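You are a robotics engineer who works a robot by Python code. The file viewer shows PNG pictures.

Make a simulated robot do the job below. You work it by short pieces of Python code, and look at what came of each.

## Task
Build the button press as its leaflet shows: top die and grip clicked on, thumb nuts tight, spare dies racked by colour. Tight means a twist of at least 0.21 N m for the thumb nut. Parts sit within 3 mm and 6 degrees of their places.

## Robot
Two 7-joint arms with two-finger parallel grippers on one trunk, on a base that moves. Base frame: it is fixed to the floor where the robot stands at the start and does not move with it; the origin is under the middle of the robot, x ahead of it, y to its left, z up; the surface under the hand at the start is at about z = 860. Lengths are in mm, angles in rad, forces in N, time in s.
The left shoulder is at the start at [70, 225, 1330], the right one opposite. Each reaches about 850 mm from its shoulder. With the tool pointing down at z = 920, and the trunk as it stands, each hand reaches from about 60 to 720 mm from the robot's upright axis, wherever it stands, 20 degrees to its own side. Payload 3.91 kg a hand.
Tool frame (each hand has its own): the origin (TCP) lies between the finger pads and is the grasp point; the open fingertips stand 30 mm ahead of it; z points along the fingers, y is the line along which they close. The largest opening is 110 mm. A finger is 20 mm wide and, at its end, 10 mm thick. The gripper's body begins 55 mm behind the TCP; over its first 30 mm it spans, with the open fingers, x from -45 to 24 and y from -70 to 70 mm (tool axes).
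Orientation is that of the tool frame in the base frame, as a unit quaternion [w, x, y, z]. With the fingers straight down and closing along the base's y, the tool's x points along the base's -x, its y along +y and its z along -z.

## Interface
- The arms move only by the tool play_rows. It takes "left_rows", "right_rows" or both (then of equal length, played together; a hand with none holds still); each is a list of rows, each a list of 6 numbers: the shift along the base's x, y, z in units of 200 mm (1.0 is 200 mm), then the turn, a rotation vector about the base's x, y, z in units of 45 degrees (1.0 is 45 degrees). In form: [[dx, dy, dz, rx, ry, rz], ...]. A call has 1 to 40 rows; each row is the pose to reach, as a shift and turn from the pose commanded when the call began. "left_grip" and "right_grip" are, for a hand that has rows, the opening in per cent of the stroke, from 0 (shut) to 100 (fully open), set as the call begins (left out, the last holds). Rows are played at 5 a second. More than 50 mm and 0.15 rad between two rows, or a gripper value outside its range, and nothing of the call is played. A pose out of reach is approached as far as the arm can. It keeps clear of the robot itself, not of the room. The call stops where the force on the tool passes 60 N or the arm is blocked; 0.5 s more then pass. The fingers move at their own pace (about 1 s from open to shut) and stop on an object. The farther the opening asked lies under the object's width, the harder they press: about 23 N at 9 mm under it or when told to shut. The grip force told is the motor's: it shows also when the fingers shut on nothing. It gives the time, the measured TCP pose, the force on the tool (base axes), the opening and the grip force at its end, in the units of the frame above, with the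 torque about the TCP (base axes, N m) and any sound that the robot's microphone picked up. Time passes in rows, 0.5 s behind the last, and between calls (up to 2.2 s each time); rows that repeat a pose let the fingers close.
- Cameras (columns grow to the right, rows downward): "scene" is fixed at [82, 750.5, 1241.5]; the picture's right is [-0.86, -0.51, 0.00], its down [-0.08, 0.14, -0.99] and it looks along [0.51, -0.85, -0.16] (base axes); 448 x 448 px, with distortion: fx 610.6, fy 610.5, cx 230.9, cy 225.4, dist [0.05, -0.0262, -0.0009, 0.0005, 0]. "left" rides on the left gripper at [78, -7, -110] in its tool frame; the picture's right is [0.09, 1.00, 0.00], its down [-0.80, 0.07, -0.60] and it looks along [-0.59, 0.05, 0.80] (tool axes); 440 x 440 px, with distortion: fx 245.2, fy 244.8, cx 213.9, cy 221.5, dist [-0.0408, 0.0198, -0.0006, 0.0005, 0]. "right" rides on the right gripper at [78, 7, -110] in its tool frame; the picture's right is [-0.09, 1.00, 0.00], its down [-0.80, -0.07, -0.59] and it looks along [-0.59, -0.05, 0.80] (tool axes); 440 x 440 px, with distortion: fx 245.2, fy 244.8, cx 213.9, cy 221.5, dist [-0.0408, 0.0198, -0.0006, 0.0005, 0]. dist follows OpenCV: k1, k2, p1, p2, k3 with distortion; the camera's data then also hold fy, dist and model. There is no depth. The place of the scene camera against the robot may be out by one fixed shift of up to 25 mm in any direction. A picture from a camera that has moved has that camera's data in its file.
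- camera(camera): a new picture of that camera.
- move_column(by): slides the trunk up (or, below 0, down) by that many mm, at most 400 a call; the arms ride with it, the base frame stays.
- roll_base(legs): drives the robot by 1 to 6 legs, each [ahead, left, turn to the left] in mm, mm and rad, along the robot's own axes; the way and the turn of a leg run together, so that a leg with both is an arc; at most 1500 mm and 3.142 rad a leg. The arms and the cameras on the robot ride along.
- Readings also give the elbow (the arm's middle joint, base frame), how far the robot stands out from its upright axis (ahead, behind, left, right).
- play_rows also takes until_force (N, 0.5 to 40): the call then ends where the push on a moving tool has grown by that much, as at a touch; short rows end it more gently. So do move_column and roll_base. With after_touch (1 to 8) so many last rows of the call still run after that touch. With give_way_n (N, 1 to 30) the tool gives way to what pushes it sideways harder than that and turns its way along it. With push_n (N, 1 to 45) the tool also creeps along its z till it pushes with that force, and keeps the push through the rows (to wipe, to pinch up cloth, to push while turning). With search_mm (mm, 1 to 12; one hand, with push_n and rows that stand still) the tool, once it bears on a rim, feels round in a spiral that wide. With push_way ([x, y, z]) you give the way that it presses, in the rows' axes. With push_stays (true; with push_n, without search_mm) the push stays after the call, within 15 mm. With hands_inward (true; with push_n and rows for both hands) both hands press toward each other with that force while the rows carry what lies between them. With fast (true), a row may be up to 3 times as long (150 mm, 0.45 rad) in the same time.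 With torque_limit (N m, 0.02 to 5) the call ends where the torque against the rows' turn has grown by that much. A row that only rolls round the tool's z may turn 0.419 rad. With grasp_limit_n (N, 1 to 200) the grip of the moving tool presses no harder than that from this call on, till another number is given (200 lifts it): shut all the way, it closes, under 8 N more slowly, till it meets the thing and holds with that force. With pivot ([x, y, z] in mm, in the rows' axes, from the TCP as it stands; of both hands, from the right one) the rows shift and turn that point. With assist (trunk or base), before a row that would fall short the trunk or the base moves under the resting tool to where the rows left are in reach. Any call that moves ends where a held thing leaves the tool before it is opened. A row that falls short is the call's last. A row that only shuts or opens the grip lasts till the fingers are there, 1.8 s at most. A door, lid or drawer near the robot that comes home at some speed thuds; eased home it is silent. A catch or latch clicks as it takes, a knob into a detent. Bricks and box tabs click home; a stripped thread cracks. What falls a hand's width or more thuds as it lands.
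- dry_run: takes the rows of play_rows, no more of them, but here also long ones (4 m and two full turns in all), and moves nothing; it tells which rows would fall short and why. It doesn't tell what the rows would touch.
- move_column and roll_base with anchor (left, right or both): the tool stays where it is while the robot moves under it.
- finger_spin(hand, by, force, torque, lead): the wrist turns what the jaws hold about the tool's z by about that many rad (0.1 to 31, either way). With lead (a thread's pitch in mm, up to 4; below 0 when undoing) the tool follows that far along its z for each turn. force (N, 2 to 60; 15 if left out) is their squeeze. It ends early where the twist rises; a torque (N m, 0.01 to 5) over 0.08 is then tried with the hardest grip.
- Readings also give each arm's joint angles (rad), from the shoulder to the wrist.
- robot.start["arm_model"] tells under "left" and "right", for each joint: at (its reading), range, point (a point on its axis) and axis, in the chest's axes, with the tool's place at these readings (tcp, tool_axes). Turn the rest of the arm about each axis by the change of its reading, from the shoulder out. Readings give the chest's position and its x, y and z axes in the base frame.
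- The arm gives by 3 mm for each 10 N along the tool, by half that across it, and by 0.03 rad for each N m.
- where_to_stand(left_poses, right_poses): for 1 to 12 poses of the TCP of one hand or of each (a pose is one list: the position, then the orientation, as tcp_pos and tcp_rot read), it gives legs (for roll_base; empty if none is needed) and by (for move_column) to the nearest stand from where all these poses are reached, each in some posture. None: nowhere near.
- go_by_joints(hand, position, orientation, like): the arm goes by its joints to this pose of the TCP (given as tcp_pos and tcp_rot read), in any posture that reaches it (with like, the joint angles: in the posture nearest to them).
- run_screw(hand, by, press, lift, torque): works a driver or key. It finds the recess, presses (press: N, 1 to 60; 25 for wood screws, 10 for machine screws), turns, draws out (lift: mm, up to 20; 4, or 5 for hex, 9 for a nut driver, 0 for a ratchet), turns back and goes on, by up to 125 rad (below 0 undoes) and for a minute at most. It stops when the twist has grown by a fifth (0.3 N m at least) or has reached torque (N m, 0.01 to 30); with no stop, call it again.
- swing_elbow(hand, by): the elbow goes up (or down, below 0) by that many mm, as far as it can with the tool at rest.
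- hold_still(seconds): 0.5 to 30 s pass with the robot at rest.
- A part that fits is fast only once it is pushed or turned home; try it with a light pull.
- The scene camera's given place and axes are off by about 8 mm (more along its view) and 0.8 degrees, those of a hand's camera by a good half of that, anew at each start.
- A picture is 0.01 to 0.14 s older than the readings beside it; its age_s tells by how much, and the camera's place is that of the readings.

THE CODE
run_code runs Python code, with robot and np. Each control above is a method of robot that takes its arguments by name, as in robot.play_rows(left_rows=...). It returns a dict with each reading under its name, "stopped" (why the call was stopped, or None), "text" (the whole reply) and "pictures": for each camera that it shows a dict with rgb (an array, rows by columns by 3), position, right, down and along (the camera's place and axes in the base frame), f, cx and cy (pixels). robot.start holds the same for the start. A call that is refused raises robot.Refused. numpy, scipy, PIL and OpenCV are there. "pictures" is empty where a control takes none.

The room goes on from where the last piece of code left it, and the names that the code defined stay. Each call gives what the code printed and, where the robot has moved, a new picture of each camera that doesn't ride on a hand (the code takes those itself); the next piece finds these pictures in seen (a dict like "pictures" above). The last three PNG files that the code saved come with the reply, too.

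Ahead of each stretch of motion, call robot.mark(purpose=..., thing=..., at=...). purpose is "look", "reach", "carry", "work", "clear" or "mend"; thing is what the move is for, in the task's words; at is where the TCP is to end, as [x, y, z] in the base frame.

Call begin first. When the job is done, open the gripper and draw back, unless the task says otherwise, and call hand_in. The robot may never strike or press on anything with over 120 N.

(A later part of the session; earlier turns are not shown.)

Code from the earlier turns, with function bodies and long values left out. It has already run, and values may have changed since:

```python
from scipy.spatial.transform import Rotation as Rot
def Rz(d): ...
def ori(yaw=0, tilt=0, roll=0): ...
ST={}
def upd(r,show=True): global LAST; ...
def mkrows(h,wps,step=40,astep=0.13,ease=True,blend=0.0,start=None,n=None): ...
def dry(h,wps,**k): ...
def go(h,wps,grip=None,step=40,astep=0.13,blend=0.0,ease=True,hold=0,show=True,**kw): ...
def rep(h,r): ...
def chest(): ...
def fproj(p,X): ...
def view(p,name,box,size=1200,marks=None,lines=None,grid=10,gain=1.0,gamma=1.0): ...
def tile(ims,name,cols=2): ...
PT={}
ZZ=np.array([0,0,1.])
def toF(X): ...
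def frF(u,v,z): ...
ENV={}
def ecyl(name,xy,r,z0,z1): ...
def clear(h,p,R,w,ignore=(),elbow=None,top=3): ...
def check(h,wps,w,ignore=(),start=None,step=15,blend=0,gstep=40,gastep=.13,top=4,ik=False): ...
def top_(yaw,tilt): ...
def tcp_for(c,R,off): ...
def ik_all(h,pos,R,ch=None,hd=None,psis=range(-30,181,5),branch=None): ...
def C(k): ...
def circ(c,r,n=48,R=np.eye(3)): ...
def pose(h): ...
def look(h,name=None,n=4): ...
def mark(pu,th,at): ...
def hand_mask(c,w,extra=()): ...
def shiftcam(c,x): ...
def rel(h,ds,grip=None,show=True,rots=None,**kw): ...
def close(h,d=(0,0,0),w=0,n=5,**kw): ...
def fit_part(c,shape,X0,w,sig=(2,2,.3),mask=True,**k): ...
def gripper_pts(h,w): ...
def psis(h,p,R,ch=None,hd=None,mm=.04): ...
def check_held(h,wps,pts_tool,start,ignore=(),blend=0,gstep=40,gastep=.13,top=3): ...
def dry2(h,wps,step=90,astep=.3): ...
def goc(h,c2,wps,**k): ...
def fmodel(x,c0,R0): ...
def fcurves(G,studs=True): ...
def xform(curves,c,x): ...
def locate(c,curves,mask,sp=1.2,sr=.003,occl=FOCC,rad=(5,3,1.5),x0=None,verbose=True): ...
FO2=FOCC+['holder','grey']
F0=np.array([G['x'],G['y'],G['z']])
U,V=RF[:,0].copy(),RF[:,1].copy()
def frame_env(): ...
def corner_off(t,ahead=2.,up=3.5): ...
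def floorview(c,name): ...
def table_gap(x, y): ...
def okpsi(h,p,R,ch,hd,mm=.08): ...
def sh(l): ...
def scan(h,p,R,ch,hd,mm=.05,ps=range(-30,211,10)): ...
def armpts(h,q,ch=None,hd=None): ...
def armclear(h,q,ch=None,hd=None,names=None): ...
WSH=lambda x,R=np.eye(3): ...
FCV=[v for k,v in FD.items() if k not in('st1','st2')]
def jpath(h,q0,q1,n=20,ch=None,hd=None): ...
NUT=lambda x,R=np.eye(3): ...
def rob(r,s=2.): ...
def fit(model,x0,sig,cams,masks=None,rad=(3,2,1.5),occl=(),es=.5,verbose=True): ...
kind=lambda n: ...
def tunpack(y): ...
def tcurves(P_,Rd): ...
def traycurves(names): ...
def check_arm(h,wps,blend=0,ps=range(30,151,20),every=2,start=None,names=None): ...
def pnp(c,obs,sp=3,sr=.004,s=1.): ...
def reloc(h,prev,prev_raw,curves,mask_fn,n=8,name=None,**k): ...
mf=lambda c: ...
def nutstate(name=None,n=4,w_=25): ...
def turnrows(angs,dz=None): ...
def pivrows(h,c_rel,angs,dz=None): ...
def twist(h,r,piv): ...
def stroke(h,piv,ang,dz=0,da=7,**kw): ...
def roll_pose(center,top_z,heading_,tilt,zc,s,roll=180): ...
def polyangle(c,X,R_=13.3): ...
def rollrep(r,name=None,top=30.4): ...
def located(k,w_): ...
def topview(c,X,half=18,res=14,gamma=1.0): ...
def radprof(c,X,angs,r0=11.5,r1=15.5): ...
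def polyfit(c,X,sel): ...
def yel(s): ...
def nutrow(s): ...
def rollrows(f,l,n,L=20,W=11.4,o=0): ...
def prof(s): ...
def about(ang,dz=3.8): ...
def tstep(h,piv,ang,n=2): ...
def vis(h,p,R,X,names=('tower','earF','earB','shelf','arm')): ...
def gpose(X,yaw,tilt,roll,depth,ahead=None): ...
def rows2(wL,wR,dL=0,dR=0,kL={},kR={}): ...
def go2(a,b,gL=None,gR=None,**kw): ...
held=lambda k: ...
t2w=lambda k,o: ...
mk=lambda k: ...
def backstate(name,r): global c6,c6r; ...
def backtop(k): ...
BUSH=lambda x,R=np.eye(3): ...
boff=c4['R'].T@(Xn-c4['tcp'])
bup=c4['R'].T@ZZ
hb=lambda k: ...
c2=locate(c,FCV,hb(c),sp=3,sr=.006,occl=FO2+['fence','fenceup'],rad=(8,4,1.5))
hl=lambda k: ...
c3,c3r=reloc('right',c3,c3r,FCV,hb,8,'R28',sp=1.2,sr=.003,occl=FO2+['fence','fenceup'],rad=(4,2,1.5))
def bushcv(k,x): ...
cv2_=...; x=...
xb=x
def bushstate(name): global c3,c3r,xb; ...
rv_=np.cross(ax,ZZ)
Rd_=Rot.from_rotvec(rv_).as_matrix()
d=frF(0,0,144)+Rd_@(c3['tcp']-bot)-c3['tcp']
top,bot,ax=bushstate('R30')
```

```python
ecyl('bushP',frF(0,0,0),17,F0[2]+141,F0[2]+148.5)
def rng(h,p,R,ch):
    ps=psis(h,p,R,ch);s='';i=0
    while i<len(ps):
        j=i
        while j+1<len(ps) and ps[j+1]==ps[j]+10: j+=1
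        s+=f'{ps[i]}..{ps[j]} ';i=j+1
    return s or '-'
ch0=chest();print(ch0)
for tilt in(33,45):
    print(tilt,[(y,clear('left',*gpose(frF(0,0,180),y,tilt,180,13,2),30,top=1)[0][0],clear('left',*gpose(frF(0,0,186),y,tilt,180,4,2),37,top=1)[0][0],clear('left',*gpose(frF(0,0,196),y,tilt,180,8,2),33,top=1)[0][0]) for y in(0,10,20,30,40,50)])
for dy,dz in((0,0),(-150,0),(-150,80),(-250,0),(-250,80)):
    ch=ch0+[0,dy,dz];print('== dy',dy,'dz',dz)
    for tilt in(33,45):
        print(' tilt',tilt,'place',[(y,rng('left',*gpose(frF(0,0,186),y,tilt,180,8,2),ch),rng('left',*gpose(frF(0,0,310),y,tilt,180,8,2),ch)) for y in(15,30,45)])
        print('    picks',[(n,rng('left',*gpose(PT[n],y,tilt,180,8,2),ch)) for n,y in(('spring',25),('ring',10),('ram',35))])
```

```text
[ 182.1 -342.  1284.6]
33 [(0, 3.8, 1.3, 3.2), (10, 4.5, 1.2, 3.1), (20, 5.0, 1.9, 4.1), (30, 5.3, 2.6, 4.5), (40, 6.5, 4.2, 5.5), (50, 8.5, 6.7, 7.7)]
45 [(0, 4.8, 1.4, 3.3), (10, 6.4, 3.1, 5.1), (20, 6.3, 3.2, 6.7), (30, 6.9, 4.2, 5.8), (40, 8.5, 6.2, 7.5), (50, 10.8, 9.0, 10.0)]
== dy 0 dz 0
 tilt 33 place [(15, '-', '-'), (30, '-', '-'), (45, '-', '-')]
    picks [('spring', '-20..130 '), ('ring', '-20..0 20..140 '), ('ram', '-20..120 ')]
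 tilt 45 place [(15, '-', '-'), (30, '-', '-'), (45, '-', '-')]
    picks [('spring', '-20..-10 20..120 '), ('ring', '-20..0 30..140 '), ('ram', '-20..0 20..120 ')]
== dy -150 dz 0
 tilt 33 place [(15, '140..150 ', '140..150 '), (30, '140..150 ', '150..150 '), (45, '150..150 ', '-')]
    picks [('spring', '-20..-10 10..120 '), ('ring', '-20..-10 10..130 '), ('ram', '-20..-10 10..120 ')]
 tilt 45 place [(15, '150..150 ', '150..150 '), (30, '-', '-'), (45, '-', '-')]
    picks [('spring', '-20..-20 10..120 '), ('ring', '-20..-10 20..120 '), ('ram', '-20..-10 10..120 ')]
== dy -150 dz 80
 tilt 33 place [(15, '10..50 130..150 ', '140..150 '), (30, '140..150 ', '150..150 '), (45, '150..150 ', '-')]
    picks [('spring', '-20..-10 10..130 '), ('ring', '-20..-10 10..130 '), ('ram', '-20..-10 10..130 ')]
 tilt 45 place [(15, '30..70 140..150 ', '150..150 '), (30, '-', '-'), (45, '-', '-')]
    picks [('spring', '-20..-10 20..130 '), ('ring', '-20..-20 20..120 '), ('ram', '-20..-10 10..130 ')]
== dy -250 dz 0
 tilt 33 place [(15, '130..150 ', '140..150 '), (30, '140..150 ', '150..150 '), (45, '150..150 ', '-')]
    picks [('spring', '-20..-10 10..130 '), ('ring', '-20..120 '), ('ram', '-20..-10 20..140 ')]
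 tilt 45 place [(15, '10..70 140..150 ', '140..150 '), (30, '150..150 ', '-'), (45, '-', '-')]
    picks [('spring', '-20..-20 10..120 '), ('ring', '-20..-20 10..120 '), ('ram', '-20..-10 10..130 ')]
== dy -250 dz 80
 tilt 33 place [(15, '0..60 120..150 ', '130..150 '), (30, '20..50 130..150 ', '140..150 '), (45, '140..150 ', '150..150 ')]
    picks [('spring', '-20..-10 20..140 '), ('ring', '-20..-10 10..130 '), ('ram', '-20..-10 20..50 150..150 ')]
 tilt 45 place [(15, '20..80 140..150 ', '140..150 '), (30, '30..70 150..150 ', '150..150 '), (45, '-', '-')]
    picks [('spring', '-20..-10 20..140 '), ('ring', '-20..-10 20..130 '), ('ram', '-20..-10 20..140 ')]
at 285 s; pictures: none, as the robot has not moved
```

```python
for dx,dy,dz in((0,0,0),(0,100,0),(0,180,0),(30,180,0),(0,180,60),(0,250,0),(0,250,60)):
    ch=ch0+[dx,dy,dz];print('== d',dx,dy,dz)
    for tilt in(20,33):
        print(' tilt',tilt,'place',[(y,rng('right',*gpose(frF(0,0,186),y,tilt,0,8,2),ch),rng('right',*gpose(frF(0,0,310),y,tilt,0,8,2),ch)) for y in(55,70,81)])
        print('    picks',[(n,rng('right',*gpose(PT[n]+ZZ*z,y,tilt,0,8,2),ch)) for n,y,z in(('spring',55,0),('ring',60,0),('ram',58,0),('ram',58,60))])
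```

```text
== d 0 0 0
 tilt 20 place [(55, '100..120 ', '110..120 '), (70, '100..120 ', '110..120 '), (81, '100..120 ', '110..120 ')]
    picks [('spring', '-'), ('ring', '-10..150 '), ('ram', '-'), ('ram', '-')]
 tilt 33 place [(55, '80..100 ', '90..110 '), (70, '80..110 ', '90..110 '), (81, '80..110 ', '90..110 ')]
    picks [('spring', '-'), ('ring', '-20..140 '), ('ram', '-'), ('ram', '-')]
== d 0 100 0
 tilt 20 place [(55, '100..100 ', '-'), (70, '100..100 ', '110..110 '), (81, '100..110 ', '110..110 ')]
    picks [('spring', '-'), ('ring', '50..140 '), ('ram', '-'), ('ram', '-')]
 tilt 33 place [(55, '80..90 ', '-'), (70, '80..90 ', '90..90 '), (81, '90..100 ', '100..100 ')]
    picks [('spring', '10..130 '), ('ring', '-20..130 '), ('ram', '-'), ('ram', '-')]
== d 0 180 0
 tilt 20 place [(55, '-', '-'), (70, '-', '-'), (81, '100..100 ', '-')]
    picks [('spring', '0..150 '), ('ring', '-20..-10 60..130 '), ('ram', '-'), ('ram', '-')]
 tilt 33 place [(55, '80..80 ', '-'), (70, '90..90 ', '-'), (81, '-', '-')]
    picks [('spring', '-10..150 '), ('ring', '20..130 '), ('ram', '-'), ('ram', '-')]
== d 30 180 0
 tilt 20 place [(55, '-', '-'), (70, '-', '-'), (81, '-', '-')]
    picks [('spring', '0..150 '), ('ring', '-20..-10 60..130 '), ('ram', '-'), ('ram', '-')]
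 tilt 33 place [(55, '80..80 ', '-'), (70, '-', '-'), (81, '-', '-')]
    picks [('spring', '-10..150 '), ('ring', '20..120 '), ('ram', '50..120 '), ('ram', '70..130 ')]
== d 0 180 60
 tilt 20 place [(55, '90..90 ', '-'), (70, '100..100 ', '-'), (81, '100..100 ', '-')]
    picks [('spring', '0..140 '), ('ring', '-20..130 '), ('ram', '-'), ('ram', '-')]
 tilt 33 place [(55, '80..90 ', '-'), (70, '90..90 ', '-'), (81, '90..100 ', '-')]
    picks [('spring', '-10..140 '), ('ring', '-20..130 '), ('ram', '-'), ('ram', '-')]
== d 0 250 0
 tilt 20 place [(55, '-', '-'), (70, '-', '-'), (81, '-', '-')]
    picks [('spring', '-10..150 '), ('ring', '-20..-10 60..130 '), ('ram', '-'), ('ram', '-')]
 tilt 33 place [(55, '-', '-'), (70, '-', '-'), (81, '-', '-')]
    picks [('spring', '-10..140 '), ('ring', '30..120 '), ('ram', '10..150 '), ('ram', '30..150 ')]
== d 0 250 60
 tilt 20 place [(55, '90..90 ', '-'), (70, '-', '-'), (81, '100..100 ', '-')]
    picks [('spring', '-10..140 '), ('ring', '-20..-10 30..130 '), ('ram', '-'), ('ram', '-')]
 tilt 33 place [(55, '80..90 ', '-'), (70, '90..90 ', '-'), (81, '100..100 ', '-')]
    picks [('spring', '-20..140 '), ('ring', '-20..120 '), ('ram', '10..150 '), ('ram', '10..150 ')]
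at 285 s; pictures: none, as the robot has not moved
```

```python
p,R=pose('right');pw=frF(100,0,205)+[-2,2,0];Rw=ori(81,30)
wR=[(p+ZZ*14+U*4,R),(pw,Rw)];dry('right',wR,blend=.4)
mark('clear','brass bush',pw)
rows=[[0.]*6]*4+mkrows('right',wR,step=30,blend=.4);r=robot.play_rows(right_rows=rows,right_grip=46/1.1);upd(r,False);rep('right',r)
c=look('right','R31',8);cw=locate(shiftcam(c,np.r_[2,-2.5,0,0,0,0.]),FCV,hand_mask(c,46),sp=2,sr=.005,occl=FO2+['fence','fenceup','bushP'],rad=(6,3,1.5));cwr=c
x=fit(lambda x:[circ(frF(0,0,x[0]),16.87,48),circ(frF(0,0,x[0]),8.45,32)],np.array([148.5]),[2],[cw],[hand_mask(c,46)],rad=(3,2,1.5));print(x)
view(cw,'a.png',(100,90,320,270),1400,lines=[fproj(cw,k) for k in FCV[5:]+BUSH(frF(0,0,x[0]))],gamma=.7)
```

```text
4 every row is in reach
t=288.1 stop=None right p=[ 611.59579138 -575.78457914 1087.16983802] z=[ 0.084  0.497 -0.864] x=[-0.132 -0.854 -0.504] F=[-0.6, -0.7, -0.3] M=[0.0, 0.01, -0.01] w=45.8 gf=0.1 q=[1.92, 1.49, -1.8, 2.1, -1.23, 0.41, 0.95]
  >> right joints allow a turn about the tool's z of: [1.92, -3.84]
fit n 236 med 0.2 x [-0.94  -0.26   0.28  -0.002  0.001  0.001] sd [0.306 0.505 0.403 0.003 0.001 0.002]
fit n 81 med 0.43 x [150.062] sd [0.193]
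[150.06224907]
at 288 s; pictures: scene, a.png
```

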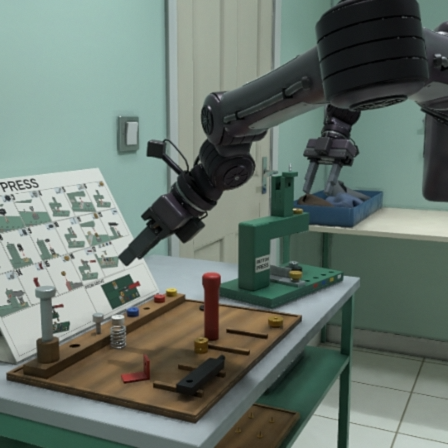

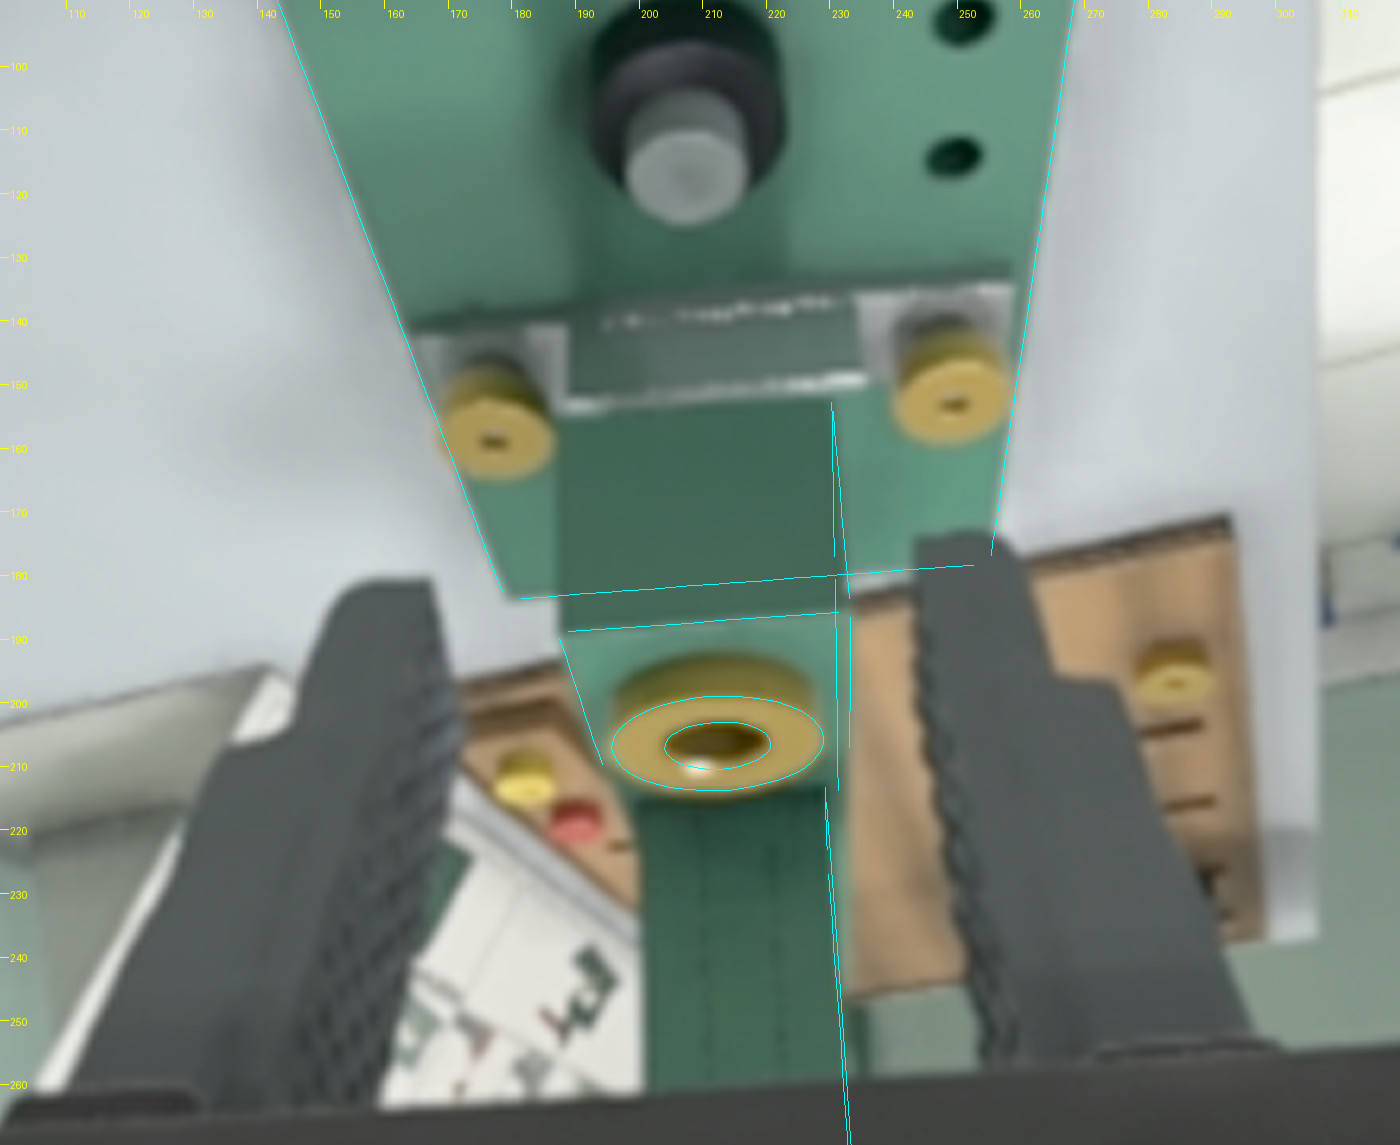

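```python
BT=149.3
def dry3(h,wps,step=110,astep=.35,show=True):
    rows=mkrows(h,wps,step,astep,False)
    if len(rows)>40: rows=mkrows(h,wps,step*2,astep*2,False)
    r=robot.dry_run(**{h+'_rows':rows});t=r['text']
    if show: print(len(rows),t[:260])
    return t.startswith('every'),t
for tilt in(45,55,65,75):
    out=[]
    for y in(-8,-2,4,10):
        pg,Rg=gpose(PT['spring'],8,tilt,180,17,2);pp,Rp=gpose(frF(0,0,BT+31.4),y,tilt,180,17,2)
        w=[(pg+ZZ*40,Rg),(pg,Rg),(pg+ZZ*60,Rg),([660,-80,1060],top_(-5,tilt)),([555,-330,1090],top_(-12,tilt)),([560,-470,1090],Rp),(pp+ZZ*12,Rp),(pp,Rp)]
        ok,t=dry3('left',w,show=False);cl=clear('left',pp,Rp,31,top=1,ignore=['bushP'])[0]
        out.append(f"{y}:{'OK' if ok else t[27:75]} {cl[0]:.0f}")
    print(tilt,out,clear('left',pg,Rg,40,ignore=['spring'],top=2))
```

```text
45 ['-8:OK 4', "-2: row 7, 8 (row 7: the arm would meet the robot's 4", "4: row 7, 8 (row 7: the arm would meet the robot's 5", "10: row 7, 8 (row 7: the arm would meet the robot's 6"] [(12.4, 'finger', 'rail'), (13.9, 'finger', 'tray')]
55 ['-8:OK 4', '-2:OK 5', '4:OK 6', '10:OK 7'] [(13.9, 'finger', 'tray'), (14.6, 'finger', 'rail')]
65 ['-8:OK 4', '-2:OK 5', '4:OK 8', '10:OK 8'] [(12.9, 'body', 'tdie'), (13.9, 'finger', 'tray')]
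75 ['-8: row 6, 7, 8, 9 (row 6: the arm would meet the r 4', '-2: row 6, 7, 8, 9 (row 6: the arm would meet the r 7', '4: row 6, 7, 8, 9 (row 6: the arm would meet the r 8', '10: row 6, 7, 8, 9 (row 6: the arm would meet the r 9'] [(1.3, 'body', 'tdie'), (2.1, 'body', 'tray')]
at 288 s; pictures: scene
```

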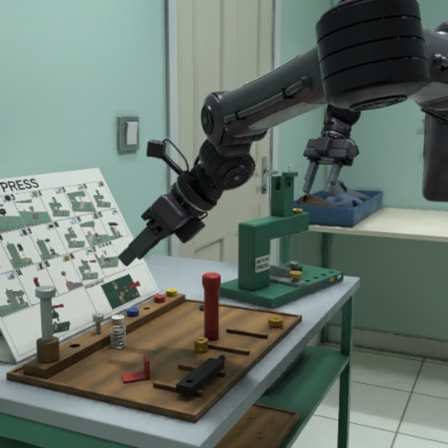

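```python
ST_=62
pg,Rg=gpose(PT['spring'],8,ST_,180,18,0);ph=pg+ZZ*36-Rz(8)[:,0]*8
wL=[(ph+ZZ*12,Rg),(ph,Rg)];check('left',wL+[(pg,Rg)],40,ignore=['spring'])
mark('reach','spring',pg);r=go('left',wL,grip=40,blend=.3)
c=look('left','L43',4);cv_=traycurves(['white','blue','pin','red','ram'])
c2=locate(c,cv_,hand_mask(c,40),sp=2.5,sr=.006,occl=[],rad=(7,4,2));print(c2['tcp']-c['tcp'],c2['tcp']-pg)
SPR=lambda x:[circ(x,12,40),circ(x-ZZ*31.4,12,40)]
view(c2,'a.png',(110,90,330,260),1500,lines=[fproj(c2,k) for k in cv_+SPR(PT['spring'])],gamma=.8)
```

```text
clear [(12.9, 'finger', 'tray', [682.0, 36.0, 902.0]), (13.9, 'finger', 'rail', [682.0, 36.0, 902.0]), (18.4, 'body', 'tdie', [682.0, 36.0, 902.0]), (27.6, 'body', 'grip', [672.0, 35.0, 960.0])]
t=289.3 stop=None left p=[674.72113342  33.38438194 938.10065603] z=[ 0.875  0.126 -0.467] x=[0.462 0.068 0.884] F=[0.3, 0.2, -0.8] M=[0.01, 0.07, -0.02] w=40.4 gf=0.1 q=[1.31, 1.32, -2.17, 1.98, 0.46, -0.67, -1.67]
  >> left joints allow a turn about the tool's z of: [1.396, -4.712]
fit n 183 med 0.14 x [-1.463  1.049 -0.459 -0.001  0.003  0.   ] sd [0.61  0.288 0.758 0.003 0.005 0.003]
[-1.46326895  1.04852884 -0.45872474] [-8.3534738  -2.03919675 35.90127816]
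at 289 s; pictures: scene, a.png
```

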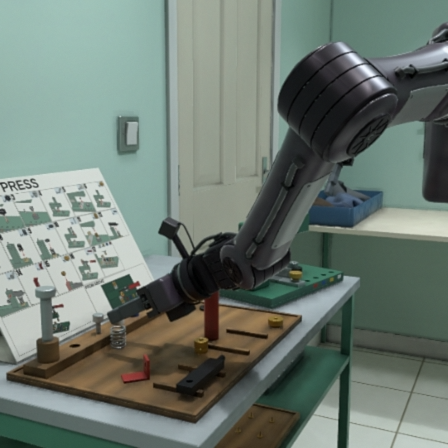

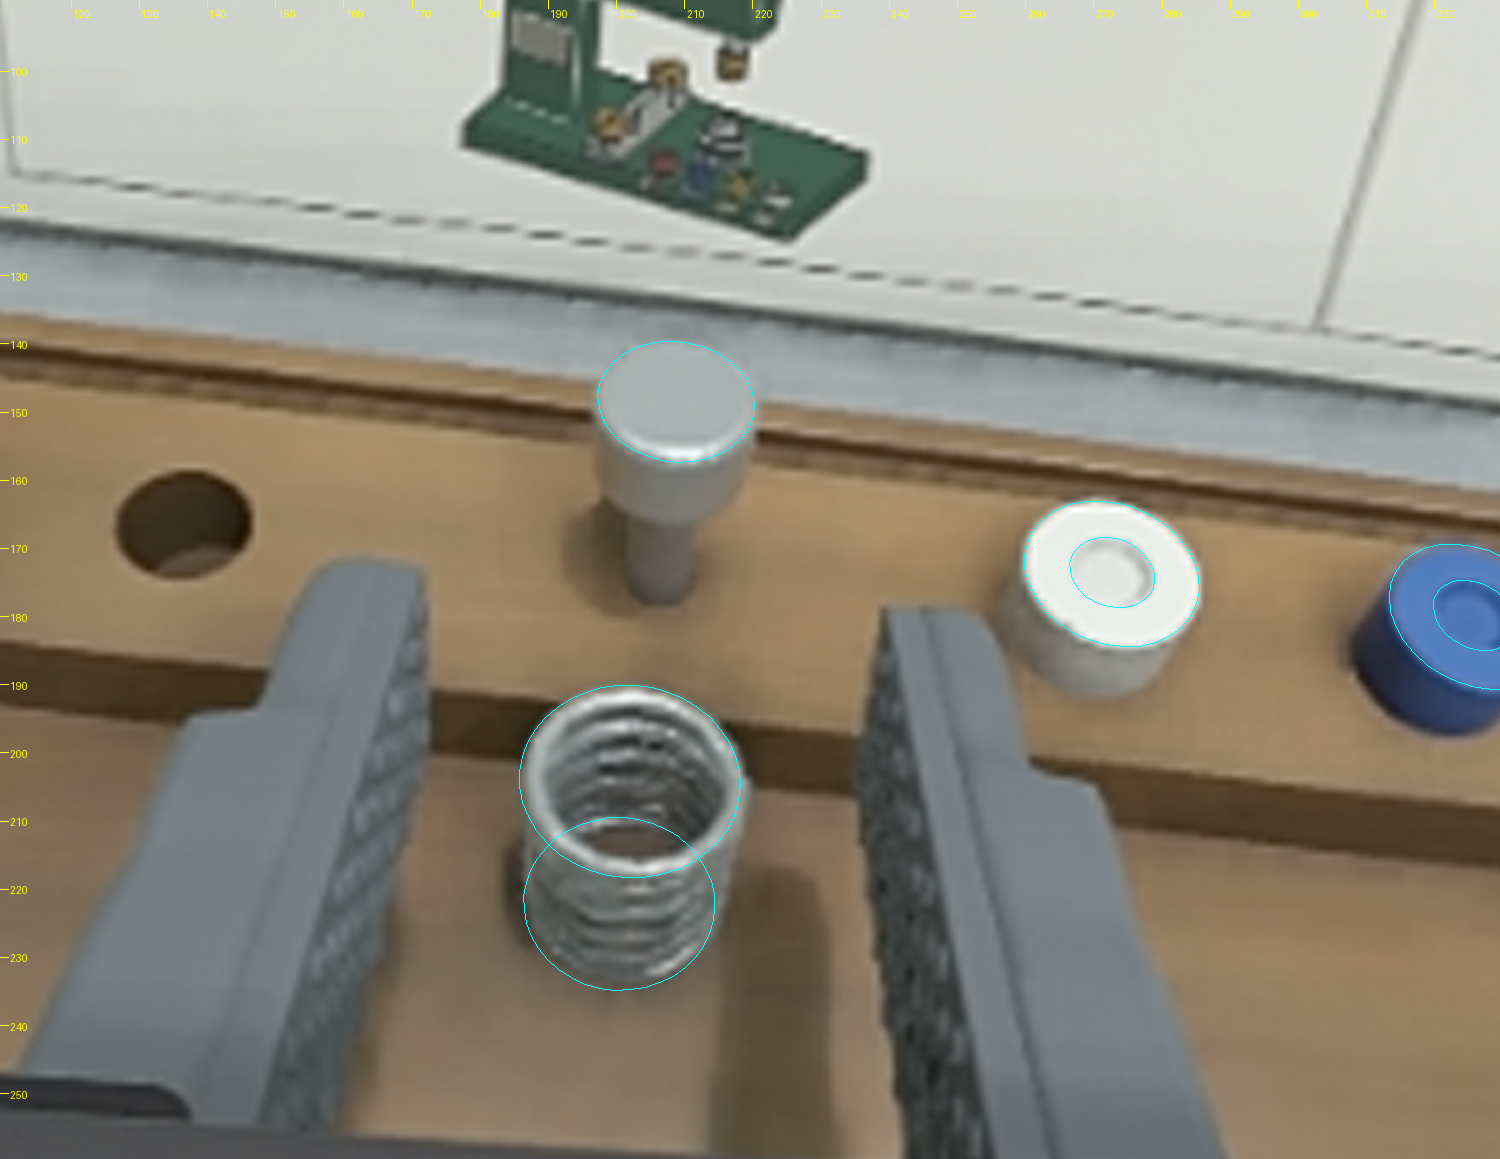

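```python
q=np.array(ST['left_joint angles']);print(armclear('left',q))
sol=ik_all('left',pg,Rg,psis=range(40,141,10),branch='A');near=sorted(sol,key=lambda s:np.abs(s[1]-q).sum())[:3];ac=[(s[0],armclear('left',s[1])) for s in near];print(ac)
if min(a[1][0] for a in ac)>8:
    r=goc('left',c2,[(pg+ZZ*14-Rz(8)[:,0]*2,Rg),(pg,Rg)],step=16,hold=1)
    c3,c3r=reloc('left',c2,c,cv_,lambda k:hand_mask(k,40),4,'L44',sp=1.5,sr=.004,occl=[],rad=(5,3,2));e=pg-c3['tcp'];print(e)
    view(c3,'a.png',(130,100,310,240),1100,lines=[fproj(c3,k) for k in cv_+SPR(PT['spring'])],gamma=.8)
```

```text
(79, 'j6', 'grip')
[(110, (58, 'j6', 'lever')), (120, (57, 'j6', 'lever')), (100, (58, 'j6', 'lever'))]
t=291.3 stop=None left p=[681.30912253  38.97153702 902.35489011] z=[ 0.876  0.119 -0.468] x=[0.464 0.061 0.884] F=[0.1, 1.2, 0.5] M=[-0.06, -0.03, 0.01] w=40.4 gf=0.0 q=[1.17, 1.24, -2.1, 1.85, 0.52, -0.62, -1.67]
  >> left joints allow a turn about the tool's z of: [1.396, -4.887]
fit n 147 med 0.18 x [ 1.853 -1.495  0.286 -0.001  0.     0.001] sd [0.425 0.231 0.446 0.003 0.004 0.003]
[ 0.68350089 -2.34910434 -0.49262332]
at 291 s; pictures: scene, a.png
```

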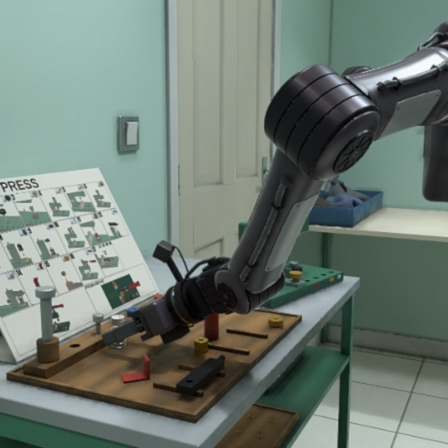

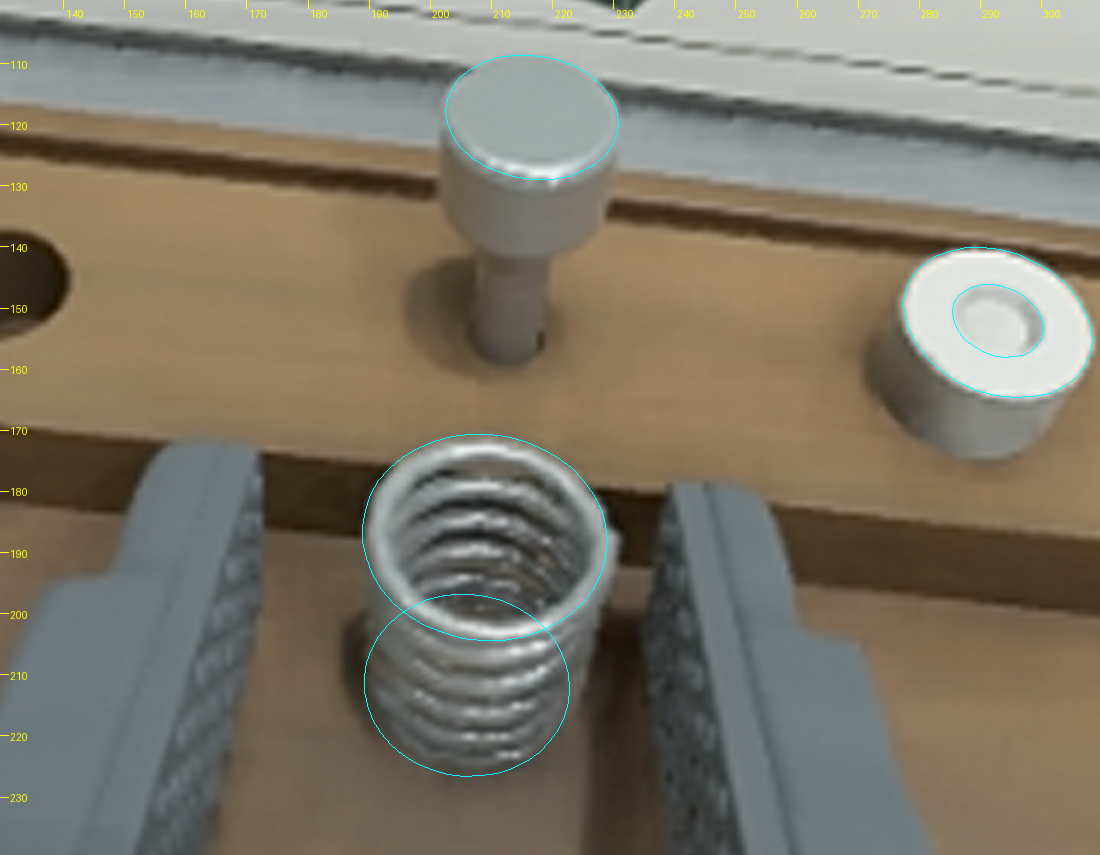

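```python
r=close('left',(0.6,-2.4,0),n=5,grasp_limit_n=15)
c4,c4r=reloc('left',c3,c3r,cv_,lambda k:hand_mask(k,24),4,'g_spring',sp=1.2,sr=.003,occl=[],rad=(4,3,2))
Xn=fit_part(c4,lambda x:[circ(x,12,40)],PT['spring'].copy(),24,sig=(2,2,.2),rad=(3,2,1.5))
soff=c4['R'].T@(Xn-c4['tcp']);sup=c4['R'].T@ZZ;print(Xn-PT['spring'],soff,corner_off(ST_,0,18))
view(c4,'a.png',(150,140,260,240),1000,lines=[fproj(c4,k) for k in SPR(Xn)],gamma=.8)
```

```text
t=292.6 stop=None left p=[682.4516688   36.18110263 902.33534556] z=[ 0.877  0.123 -0.465] x=[0.462 0.057 0.885] F=[0.3, -0.1, -0.3] M=[0.01, 0.02, -0.02] w=24.2 gf=13.0 q=[1.16, 1.23, -2.1, 1.85, 0.53, -0.63, -1.68]
  >> left joints allow a turn about the tool's z of: [1.396, -4.887]
fit n 143 med 0.16 x [-0.506 -0.695 -0.286 -0.     0.    -0.   ] sd [0.364 0.202 0.373 0.002 0.003 0.002]
fit n 39 med 0.5 x [703.776  38.727 896.841] sd [0.243 0.181 0.198]
[-0.02417407 -0.67302288 -0.05243634] [ 5.52975827 -0.09541799 21.52926624] [ 5.89305667  0.         21.54951187]
at 293 s; pictures: scene, a.png
```

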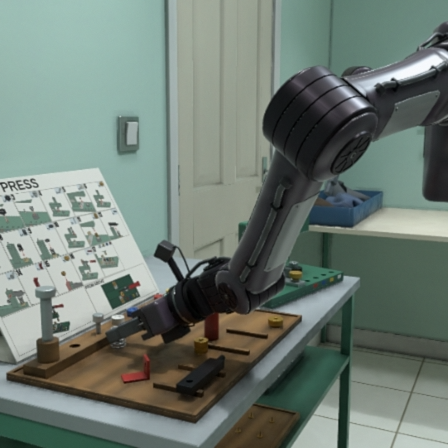

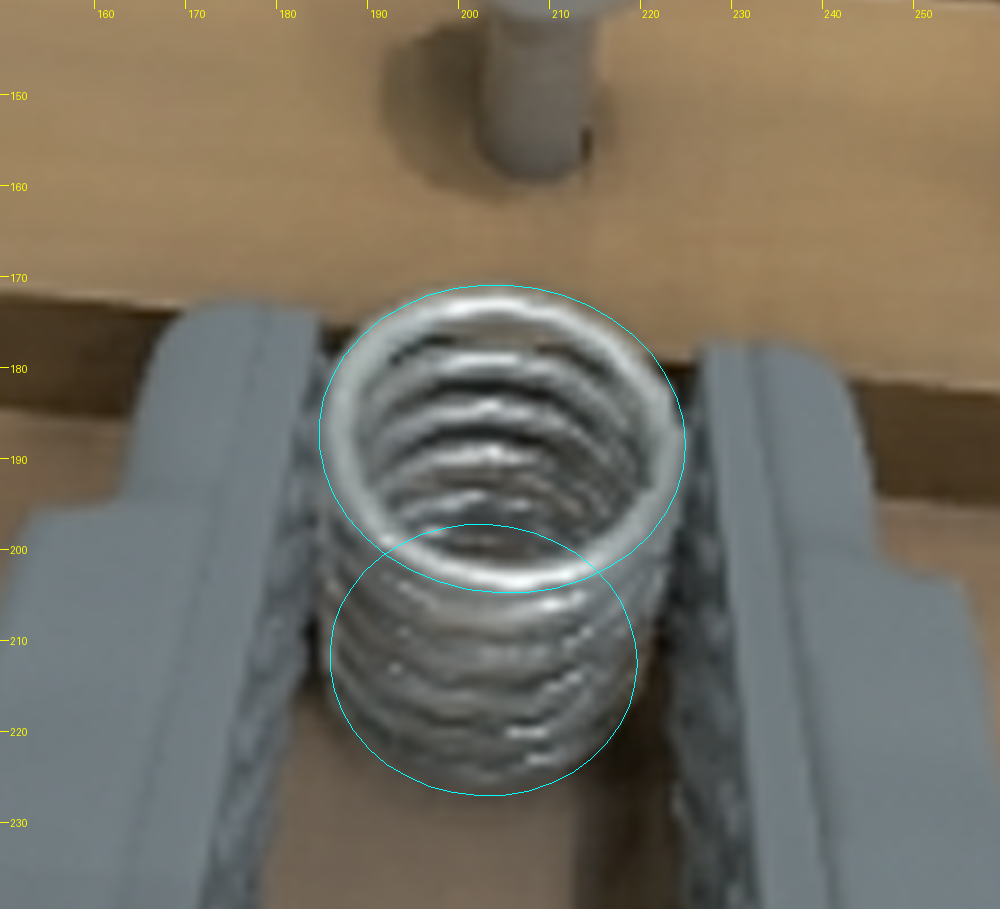

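```python
ENV.pop('spring',None)
Rp=top_(3,ST_);pp=tcp_for(frF(0,0,BT+31.4),Rp,soff);p,R=pose('left');print(pp,Rp@sup)
wL=[(p+ZZ*50+[-4,0,0],R),([670,-10,1030],R),([620,-170,1065],top_(-6,ST_)),([550,-350,1090],top_(-8,ST_)),([555,-470,1092],Rp),(pp+ZZ*20+[-8,0,0],Rp),(pp+ZZ*8,Rp)]
spts=np.vstack([circ(soff+sup*z,12,12,c4['R'].T) for z in(0,-16,-31.4)])
check('left',wL,24,blend=.6,ignore=['tray','table','rail']);check_held('left',wL,spts,start=(p,R),ignore=['tray','table'],blend=.6);dry('left',wL,blend=.6);check_arm('left',wL,.6,ps=range(30,151,20),every=3)
```

```text
[ 608.37065385 -480.75613631 1067.55503048] [0.00028019 0.00438853 0.99999033]
clear [(9.7, 'finger', 'earF', [608.0, -481.0, 1076.0]), (10.1, 'finger', 'tower', [608.0, -481.0, 1076.0]), (13.6, 'finger', 'earB', [608.0, -481.0, 1076.0]), (21.0, 'body', 'grip', [676.0, 23.0, 974.0])]
held [(8.1, 'rail', [681.0, 36.0, 921.0]), (8.7, 'bushP', [608.0, -481.0, 1076.0]), (15.7, 'arm', [608.0, -481.0, 1076.0])]
19 every row is in reach
[679.  35. 939.] [(30, 66), (50, 67), (70, 69), (90, 71), (110, 73)]
[ 666.  -21. 1031.] [(30, 123), (50, 122), (70, 122), (90, 122)]
[ 633. -129. 1056.] [(30, 171), (50, 171), (70, 168), (90, 167)]
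[ 594. -236. 1074.] [(30, 163), (150, 221)]
[ 554. -343. 1089.] [(50, 145), (70, 179), (90, 208), (110, 208)]
[ 556. -456. 1092.] [(50, 114), (70, 141)]
at 293 s; pictures: scene
```

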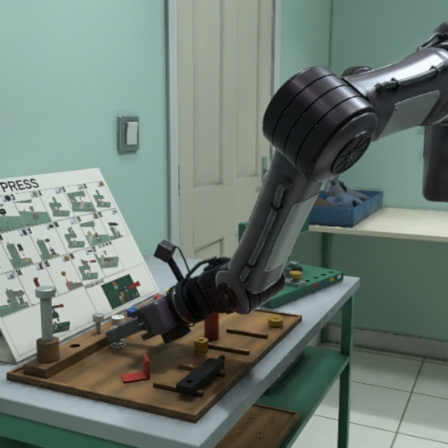

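```python
wL=[(p+ZZ*50+[-4,0,0],R),([680,-10,1035],R),([650,-170,1075],top_(-8,ST_)),([558,-350,1090],top_(-10,ST_)),([555,-470,1092],Rp),(pp+ZZ*20+[-8,-2,0],Rp),(pp+ZZ*9+[0,-1.5,0],Rp)]
check('left',wL,24,blend=.6,ignore=['tray','table','rail']);t=dry('left',wL,blend=.6)['text']
if t.startswith('every'):
    mark('carry','spring',pp);r=go('left',wL,blend=.6)
    c=look('left','L45',4);hs=lambda k:hand_mask(k,24,[k['tcp']+spts@k['R'].T])
    FC2=FCV[:4]+FCV[5:]+[circ(frF(0,0,BT),16.87,48)];OC2=FO2+['fence','fenceup']
    c2=locate(c,FC2,hs(c),sp=3,sr=.006,occl=OC2,rad=(8,4,1.5));print(c2['tcp']-c['tcp'],toF(t2w(c2,soff)).ravel(),toF(t2w(c2,soff-sup*31.4)).ravel())
    sl=lambda k:[circ(t2w(k,soff-sup*z),12,40) for z in(0,31.4)]
    cR=look('right','R32',8);cR=shiftcam(cR,np.r_[cw['tcp']-cwr['tcp'],Rot.from_matrix(cw['R']@cwr['R'].T).as_rotvec()])
    tile([view(c2,None,(70,60,330,270),1000,lines=[fproj(c2,k) for k in FC2+sl(c2)],gamma=.8,grid=20),view(cR,None,(160,170,270,270),850,lines=[fproj(cR,k) for k in FC2[-1:]+sl(c2)],gamma=.8)],'a.png')
```

```text
clear [(11.1, 'finger', 'earF', [608.0, -482.0, 1077.0]), (11.7, 'finger', 'tower', [608.0, -482.0, 1077.0]), (14.2, 'finger', 'earB', [608.0, -482.0, 1077.0]), (22.6, 'body', 'grip', [679.0, 24.0, 975.0])]
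19 every row is in reach
t=297.4 stop=None left p=[ 607.70896091 -481.89111462 1076.62176654] z=[ 0.881  0.045 -0.471] x=[0.47  0.027 0.882] F=[-0.3, -0.6, -0.4] M=[0.0, 0.0, 0.01] w=24.2 gf=13.5 q=[0.96, -0.1, -1.46, 1.78, -0.48, -1.86, -1.23]
  >> left joints allow a turn about the tool's z of: [1.92, -0.698]
fit n 45 med 0.18 x [-0.92  -0.826 -0.212  0.001 -0.001  0.   ] sd [0.485 0.398 1.242 0.003 0.005 0.004]
[-0.9204991  -0.82644966 -0.21165713] [  1.9278424   -1.12580896 189.40830461] [  2.12308478  -1.13064932 158.00891199]
at 297 s; pictures: scene, a.png
```

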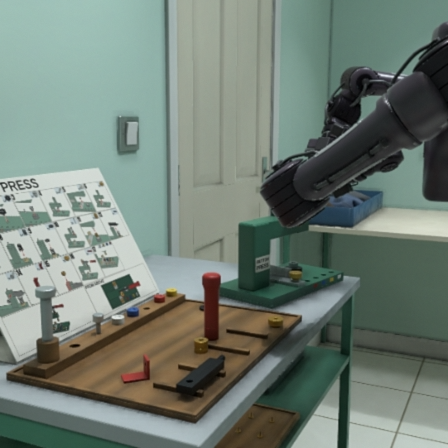

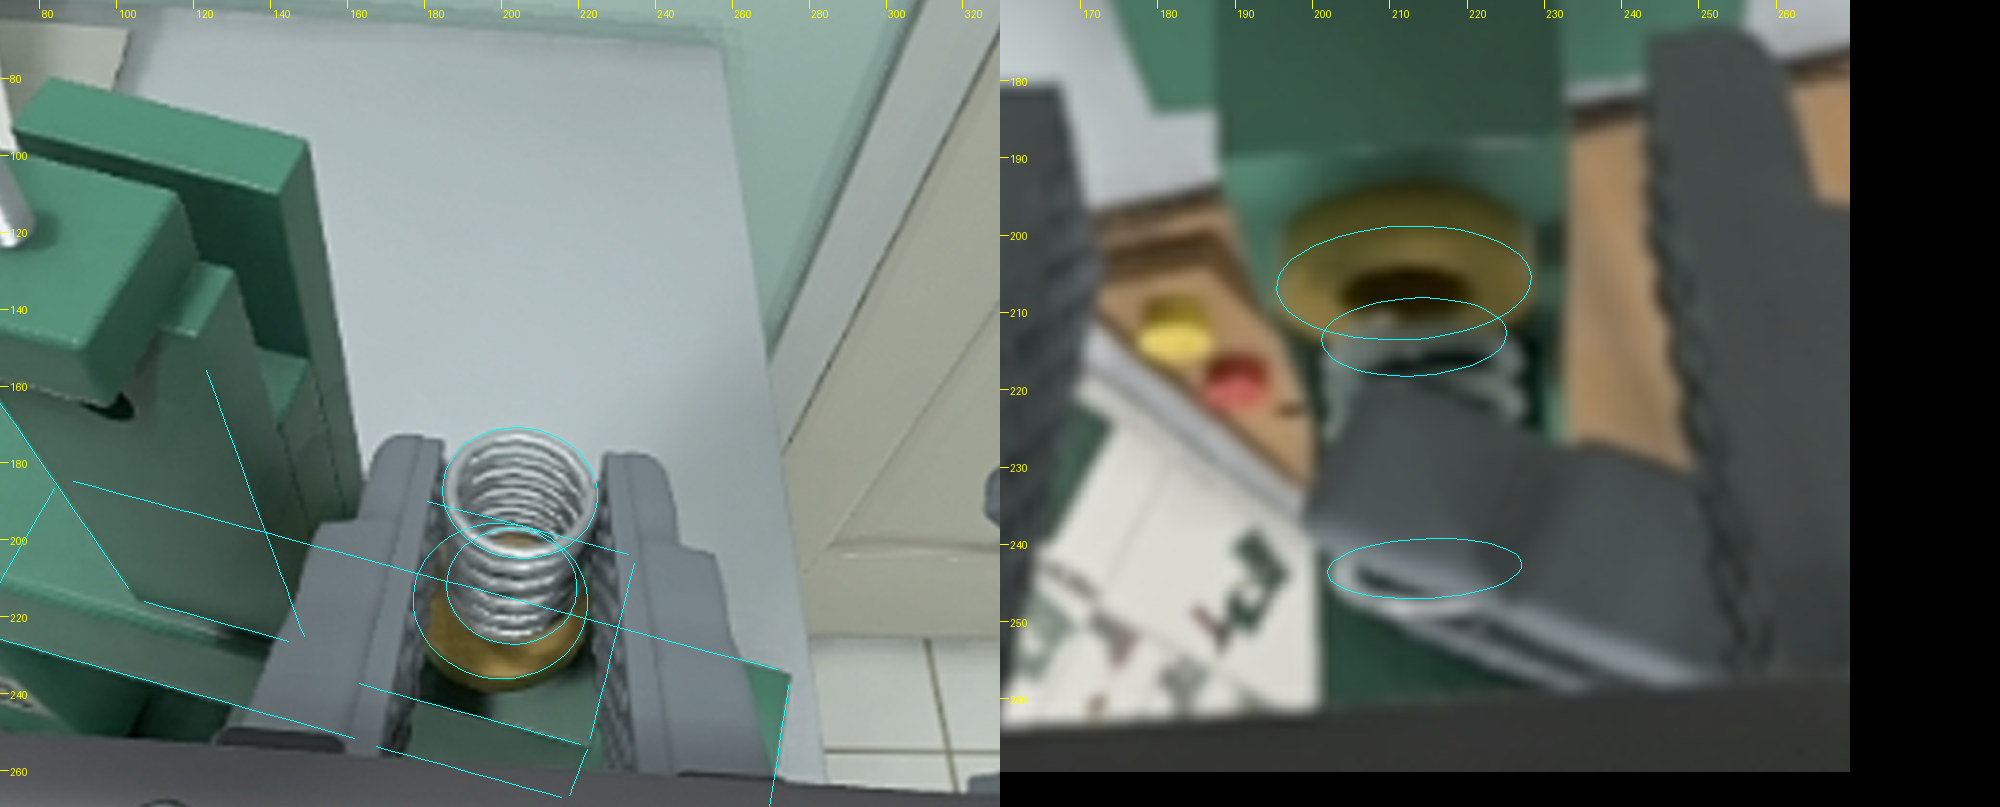

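```python
def rightview(name=None,n=8,extra=()):
    global cw,cwr
    m=lambda k:hand_mask(k,ST['right_gripper_width'],list(extra))
    cw,cwr=reloc('right',cw,cwr,FCV[:4]+FCV[5:15],m,n,name,sp=1.2,sr=.003,occl=FO2+['fence','fenceup','bushP'],rad=(3,2,1.5),verbose=False);return cw
cR=rightview('R33',16)
tile([view(c2,None,(170,190,235,250),800,lines=[fproj(c2,k) for k in FC2[-1:]+sl(c2)[1:]],gamma=.7),view(cR,None,(185,185,240,240),800,lines=[fproj(cR,k) for k in FC2[-1:]+sl(c2)[1:]],gamma=.6)],'a.png')
```

```text
at 297 s; pictures: a.png
```

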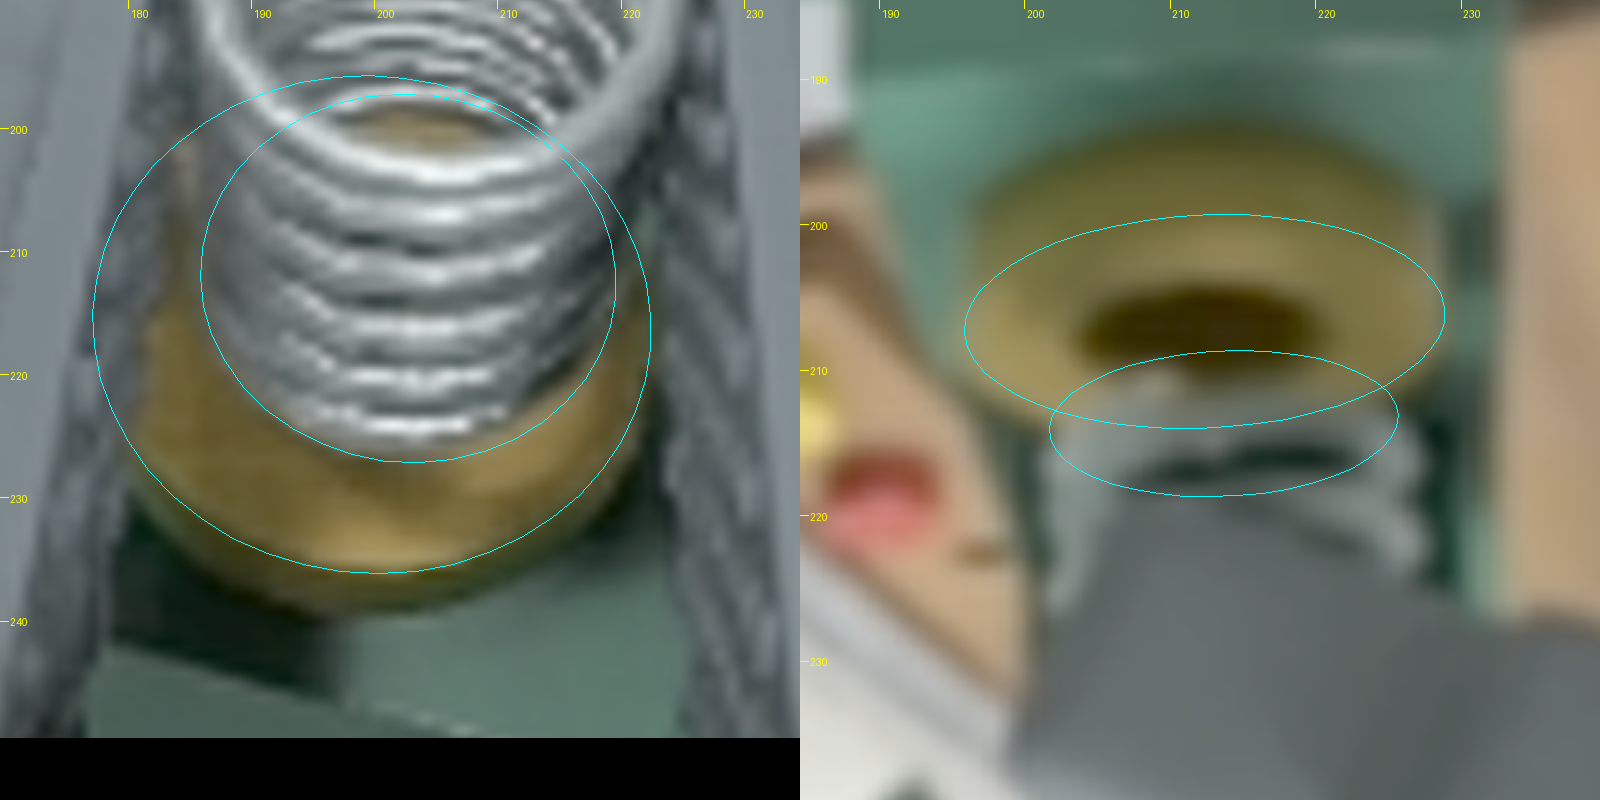

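```python
cr=-U*2.1+V*1.6
r=rel('left',[cr-ZZ*2,cr-ZZ*5,cr-ZZ*8])
def springview(n1,n2):
    global c3,c3r,cR
    c3,c3r=reloc('left',c3,c3r,FC2,hs,4,n1,sp=1.2,sr=.003,occl=OC2,rad=(4,2,1.5),verbose=False);print(toF(t2w(c3,soff)).ravel(),toF(t2w(c3,soff-sup*31.4)).ravel())
    cR=rightview(n2,12)
    tile([view(c3,None,(170,180,235,245),800,lines=[fproj(c3,k) for k in FC2[-1:]+sl(c3)[1:]],gamma=.7),view(cR,None,(185,185,240,240),800,lines=[fproj(cR,k) for k in FC2[-1:]+sl(c3)[1:]],gamma=.6)],'a.png')
c3,c3r=c2,c;springview('L46','R34')
```

```text
t=298.3 stop=None left p=[ 610.92174278 -479.5265056  1067.81682723] z=[ 0.881  0.044 -0.471] x=[0.47  0.027 0.882] F=[0.5, 0.1, -0.3] M=[-0.01, 0.03, 0.0] w=24.2 gf=12.8 q=[0.96, -0.09, -1.48, 1.77, -0.48, -1.84, -1.21]
  >> left joints allow a turn about the tool's z of: [2.094, -0.698]
[ -0.56670153   1.27663718 180.9387632 ] [ -0.37940539   1.29714247 149.5393285 ]
at 298 s; pictures: scene, a.png
```

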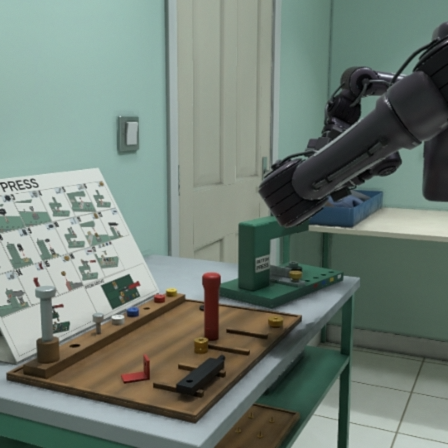

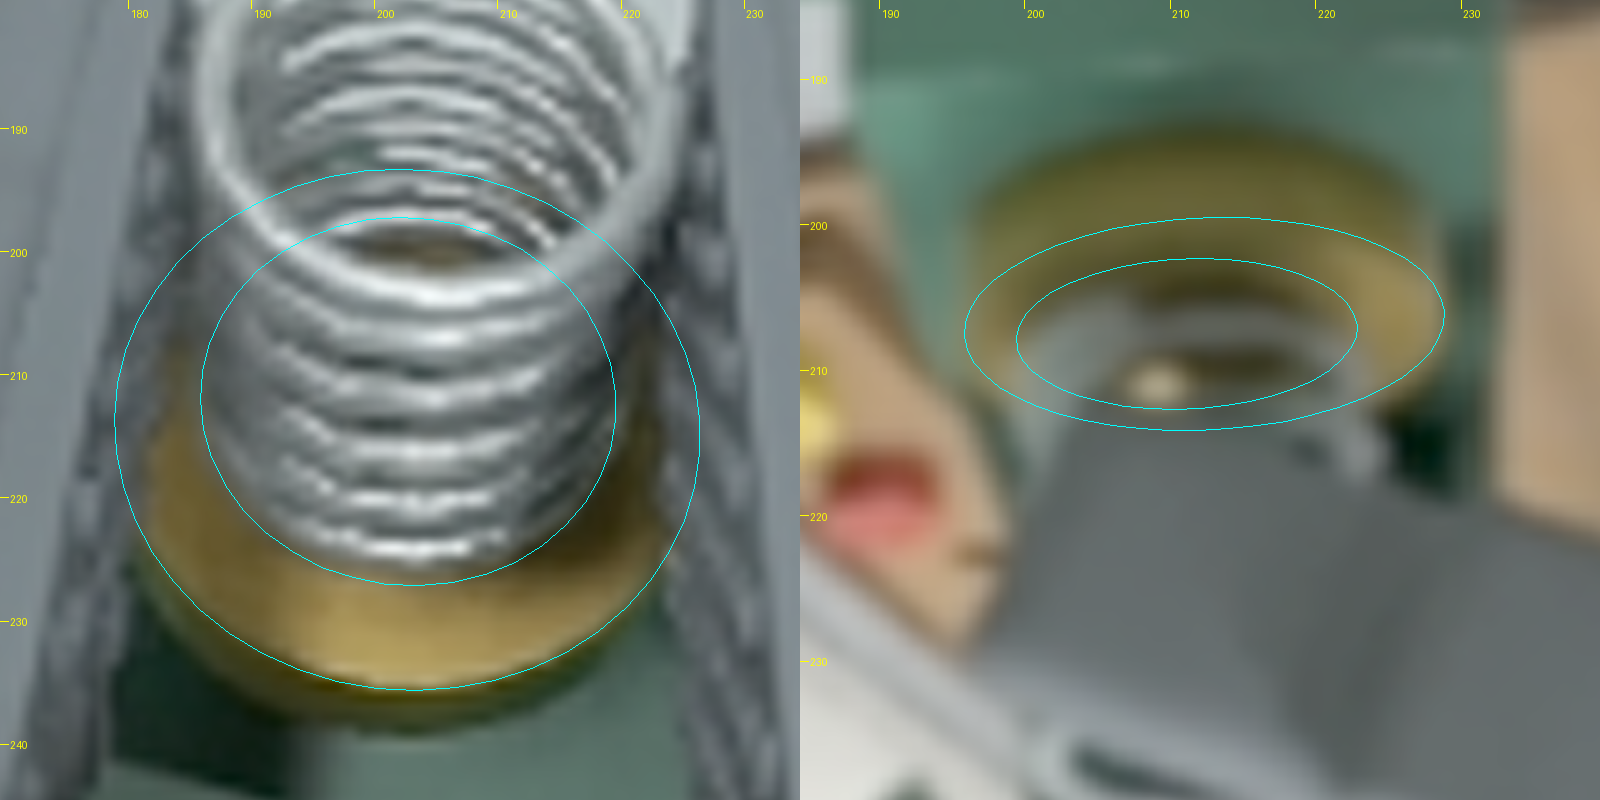

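```python
cr=U*.4-V*.8
r=rel('left',[cr-ZZ*1,cr-ZZ*2.5,cr-ZZ*2.5,cr-ZZ*2.5])
springview('L47','R35')
```

```text
t=299.2 stop=None left p=[ 610.08525294 -480.17631068 1067.66289514] z=[ 0.883  0.048 -0.468] x=[0.467 0.026 0.884] F=[1.1, 0.6, 5.8] M=[0.07, -0.11, 0.01] w=24.2 gf=13.5 q=[0.97, -0.09, -1.49, 1.76, -0.48, -1.84, -1.2]
  >> left joints allow a turn about the tool's z of: [2.094, -0.698]
[ -0.13385702   0.27743524 180.77608498] [ -0.06617607   0.44511545 149.37660564]
at 299 s; pictures: scene, a.png
```

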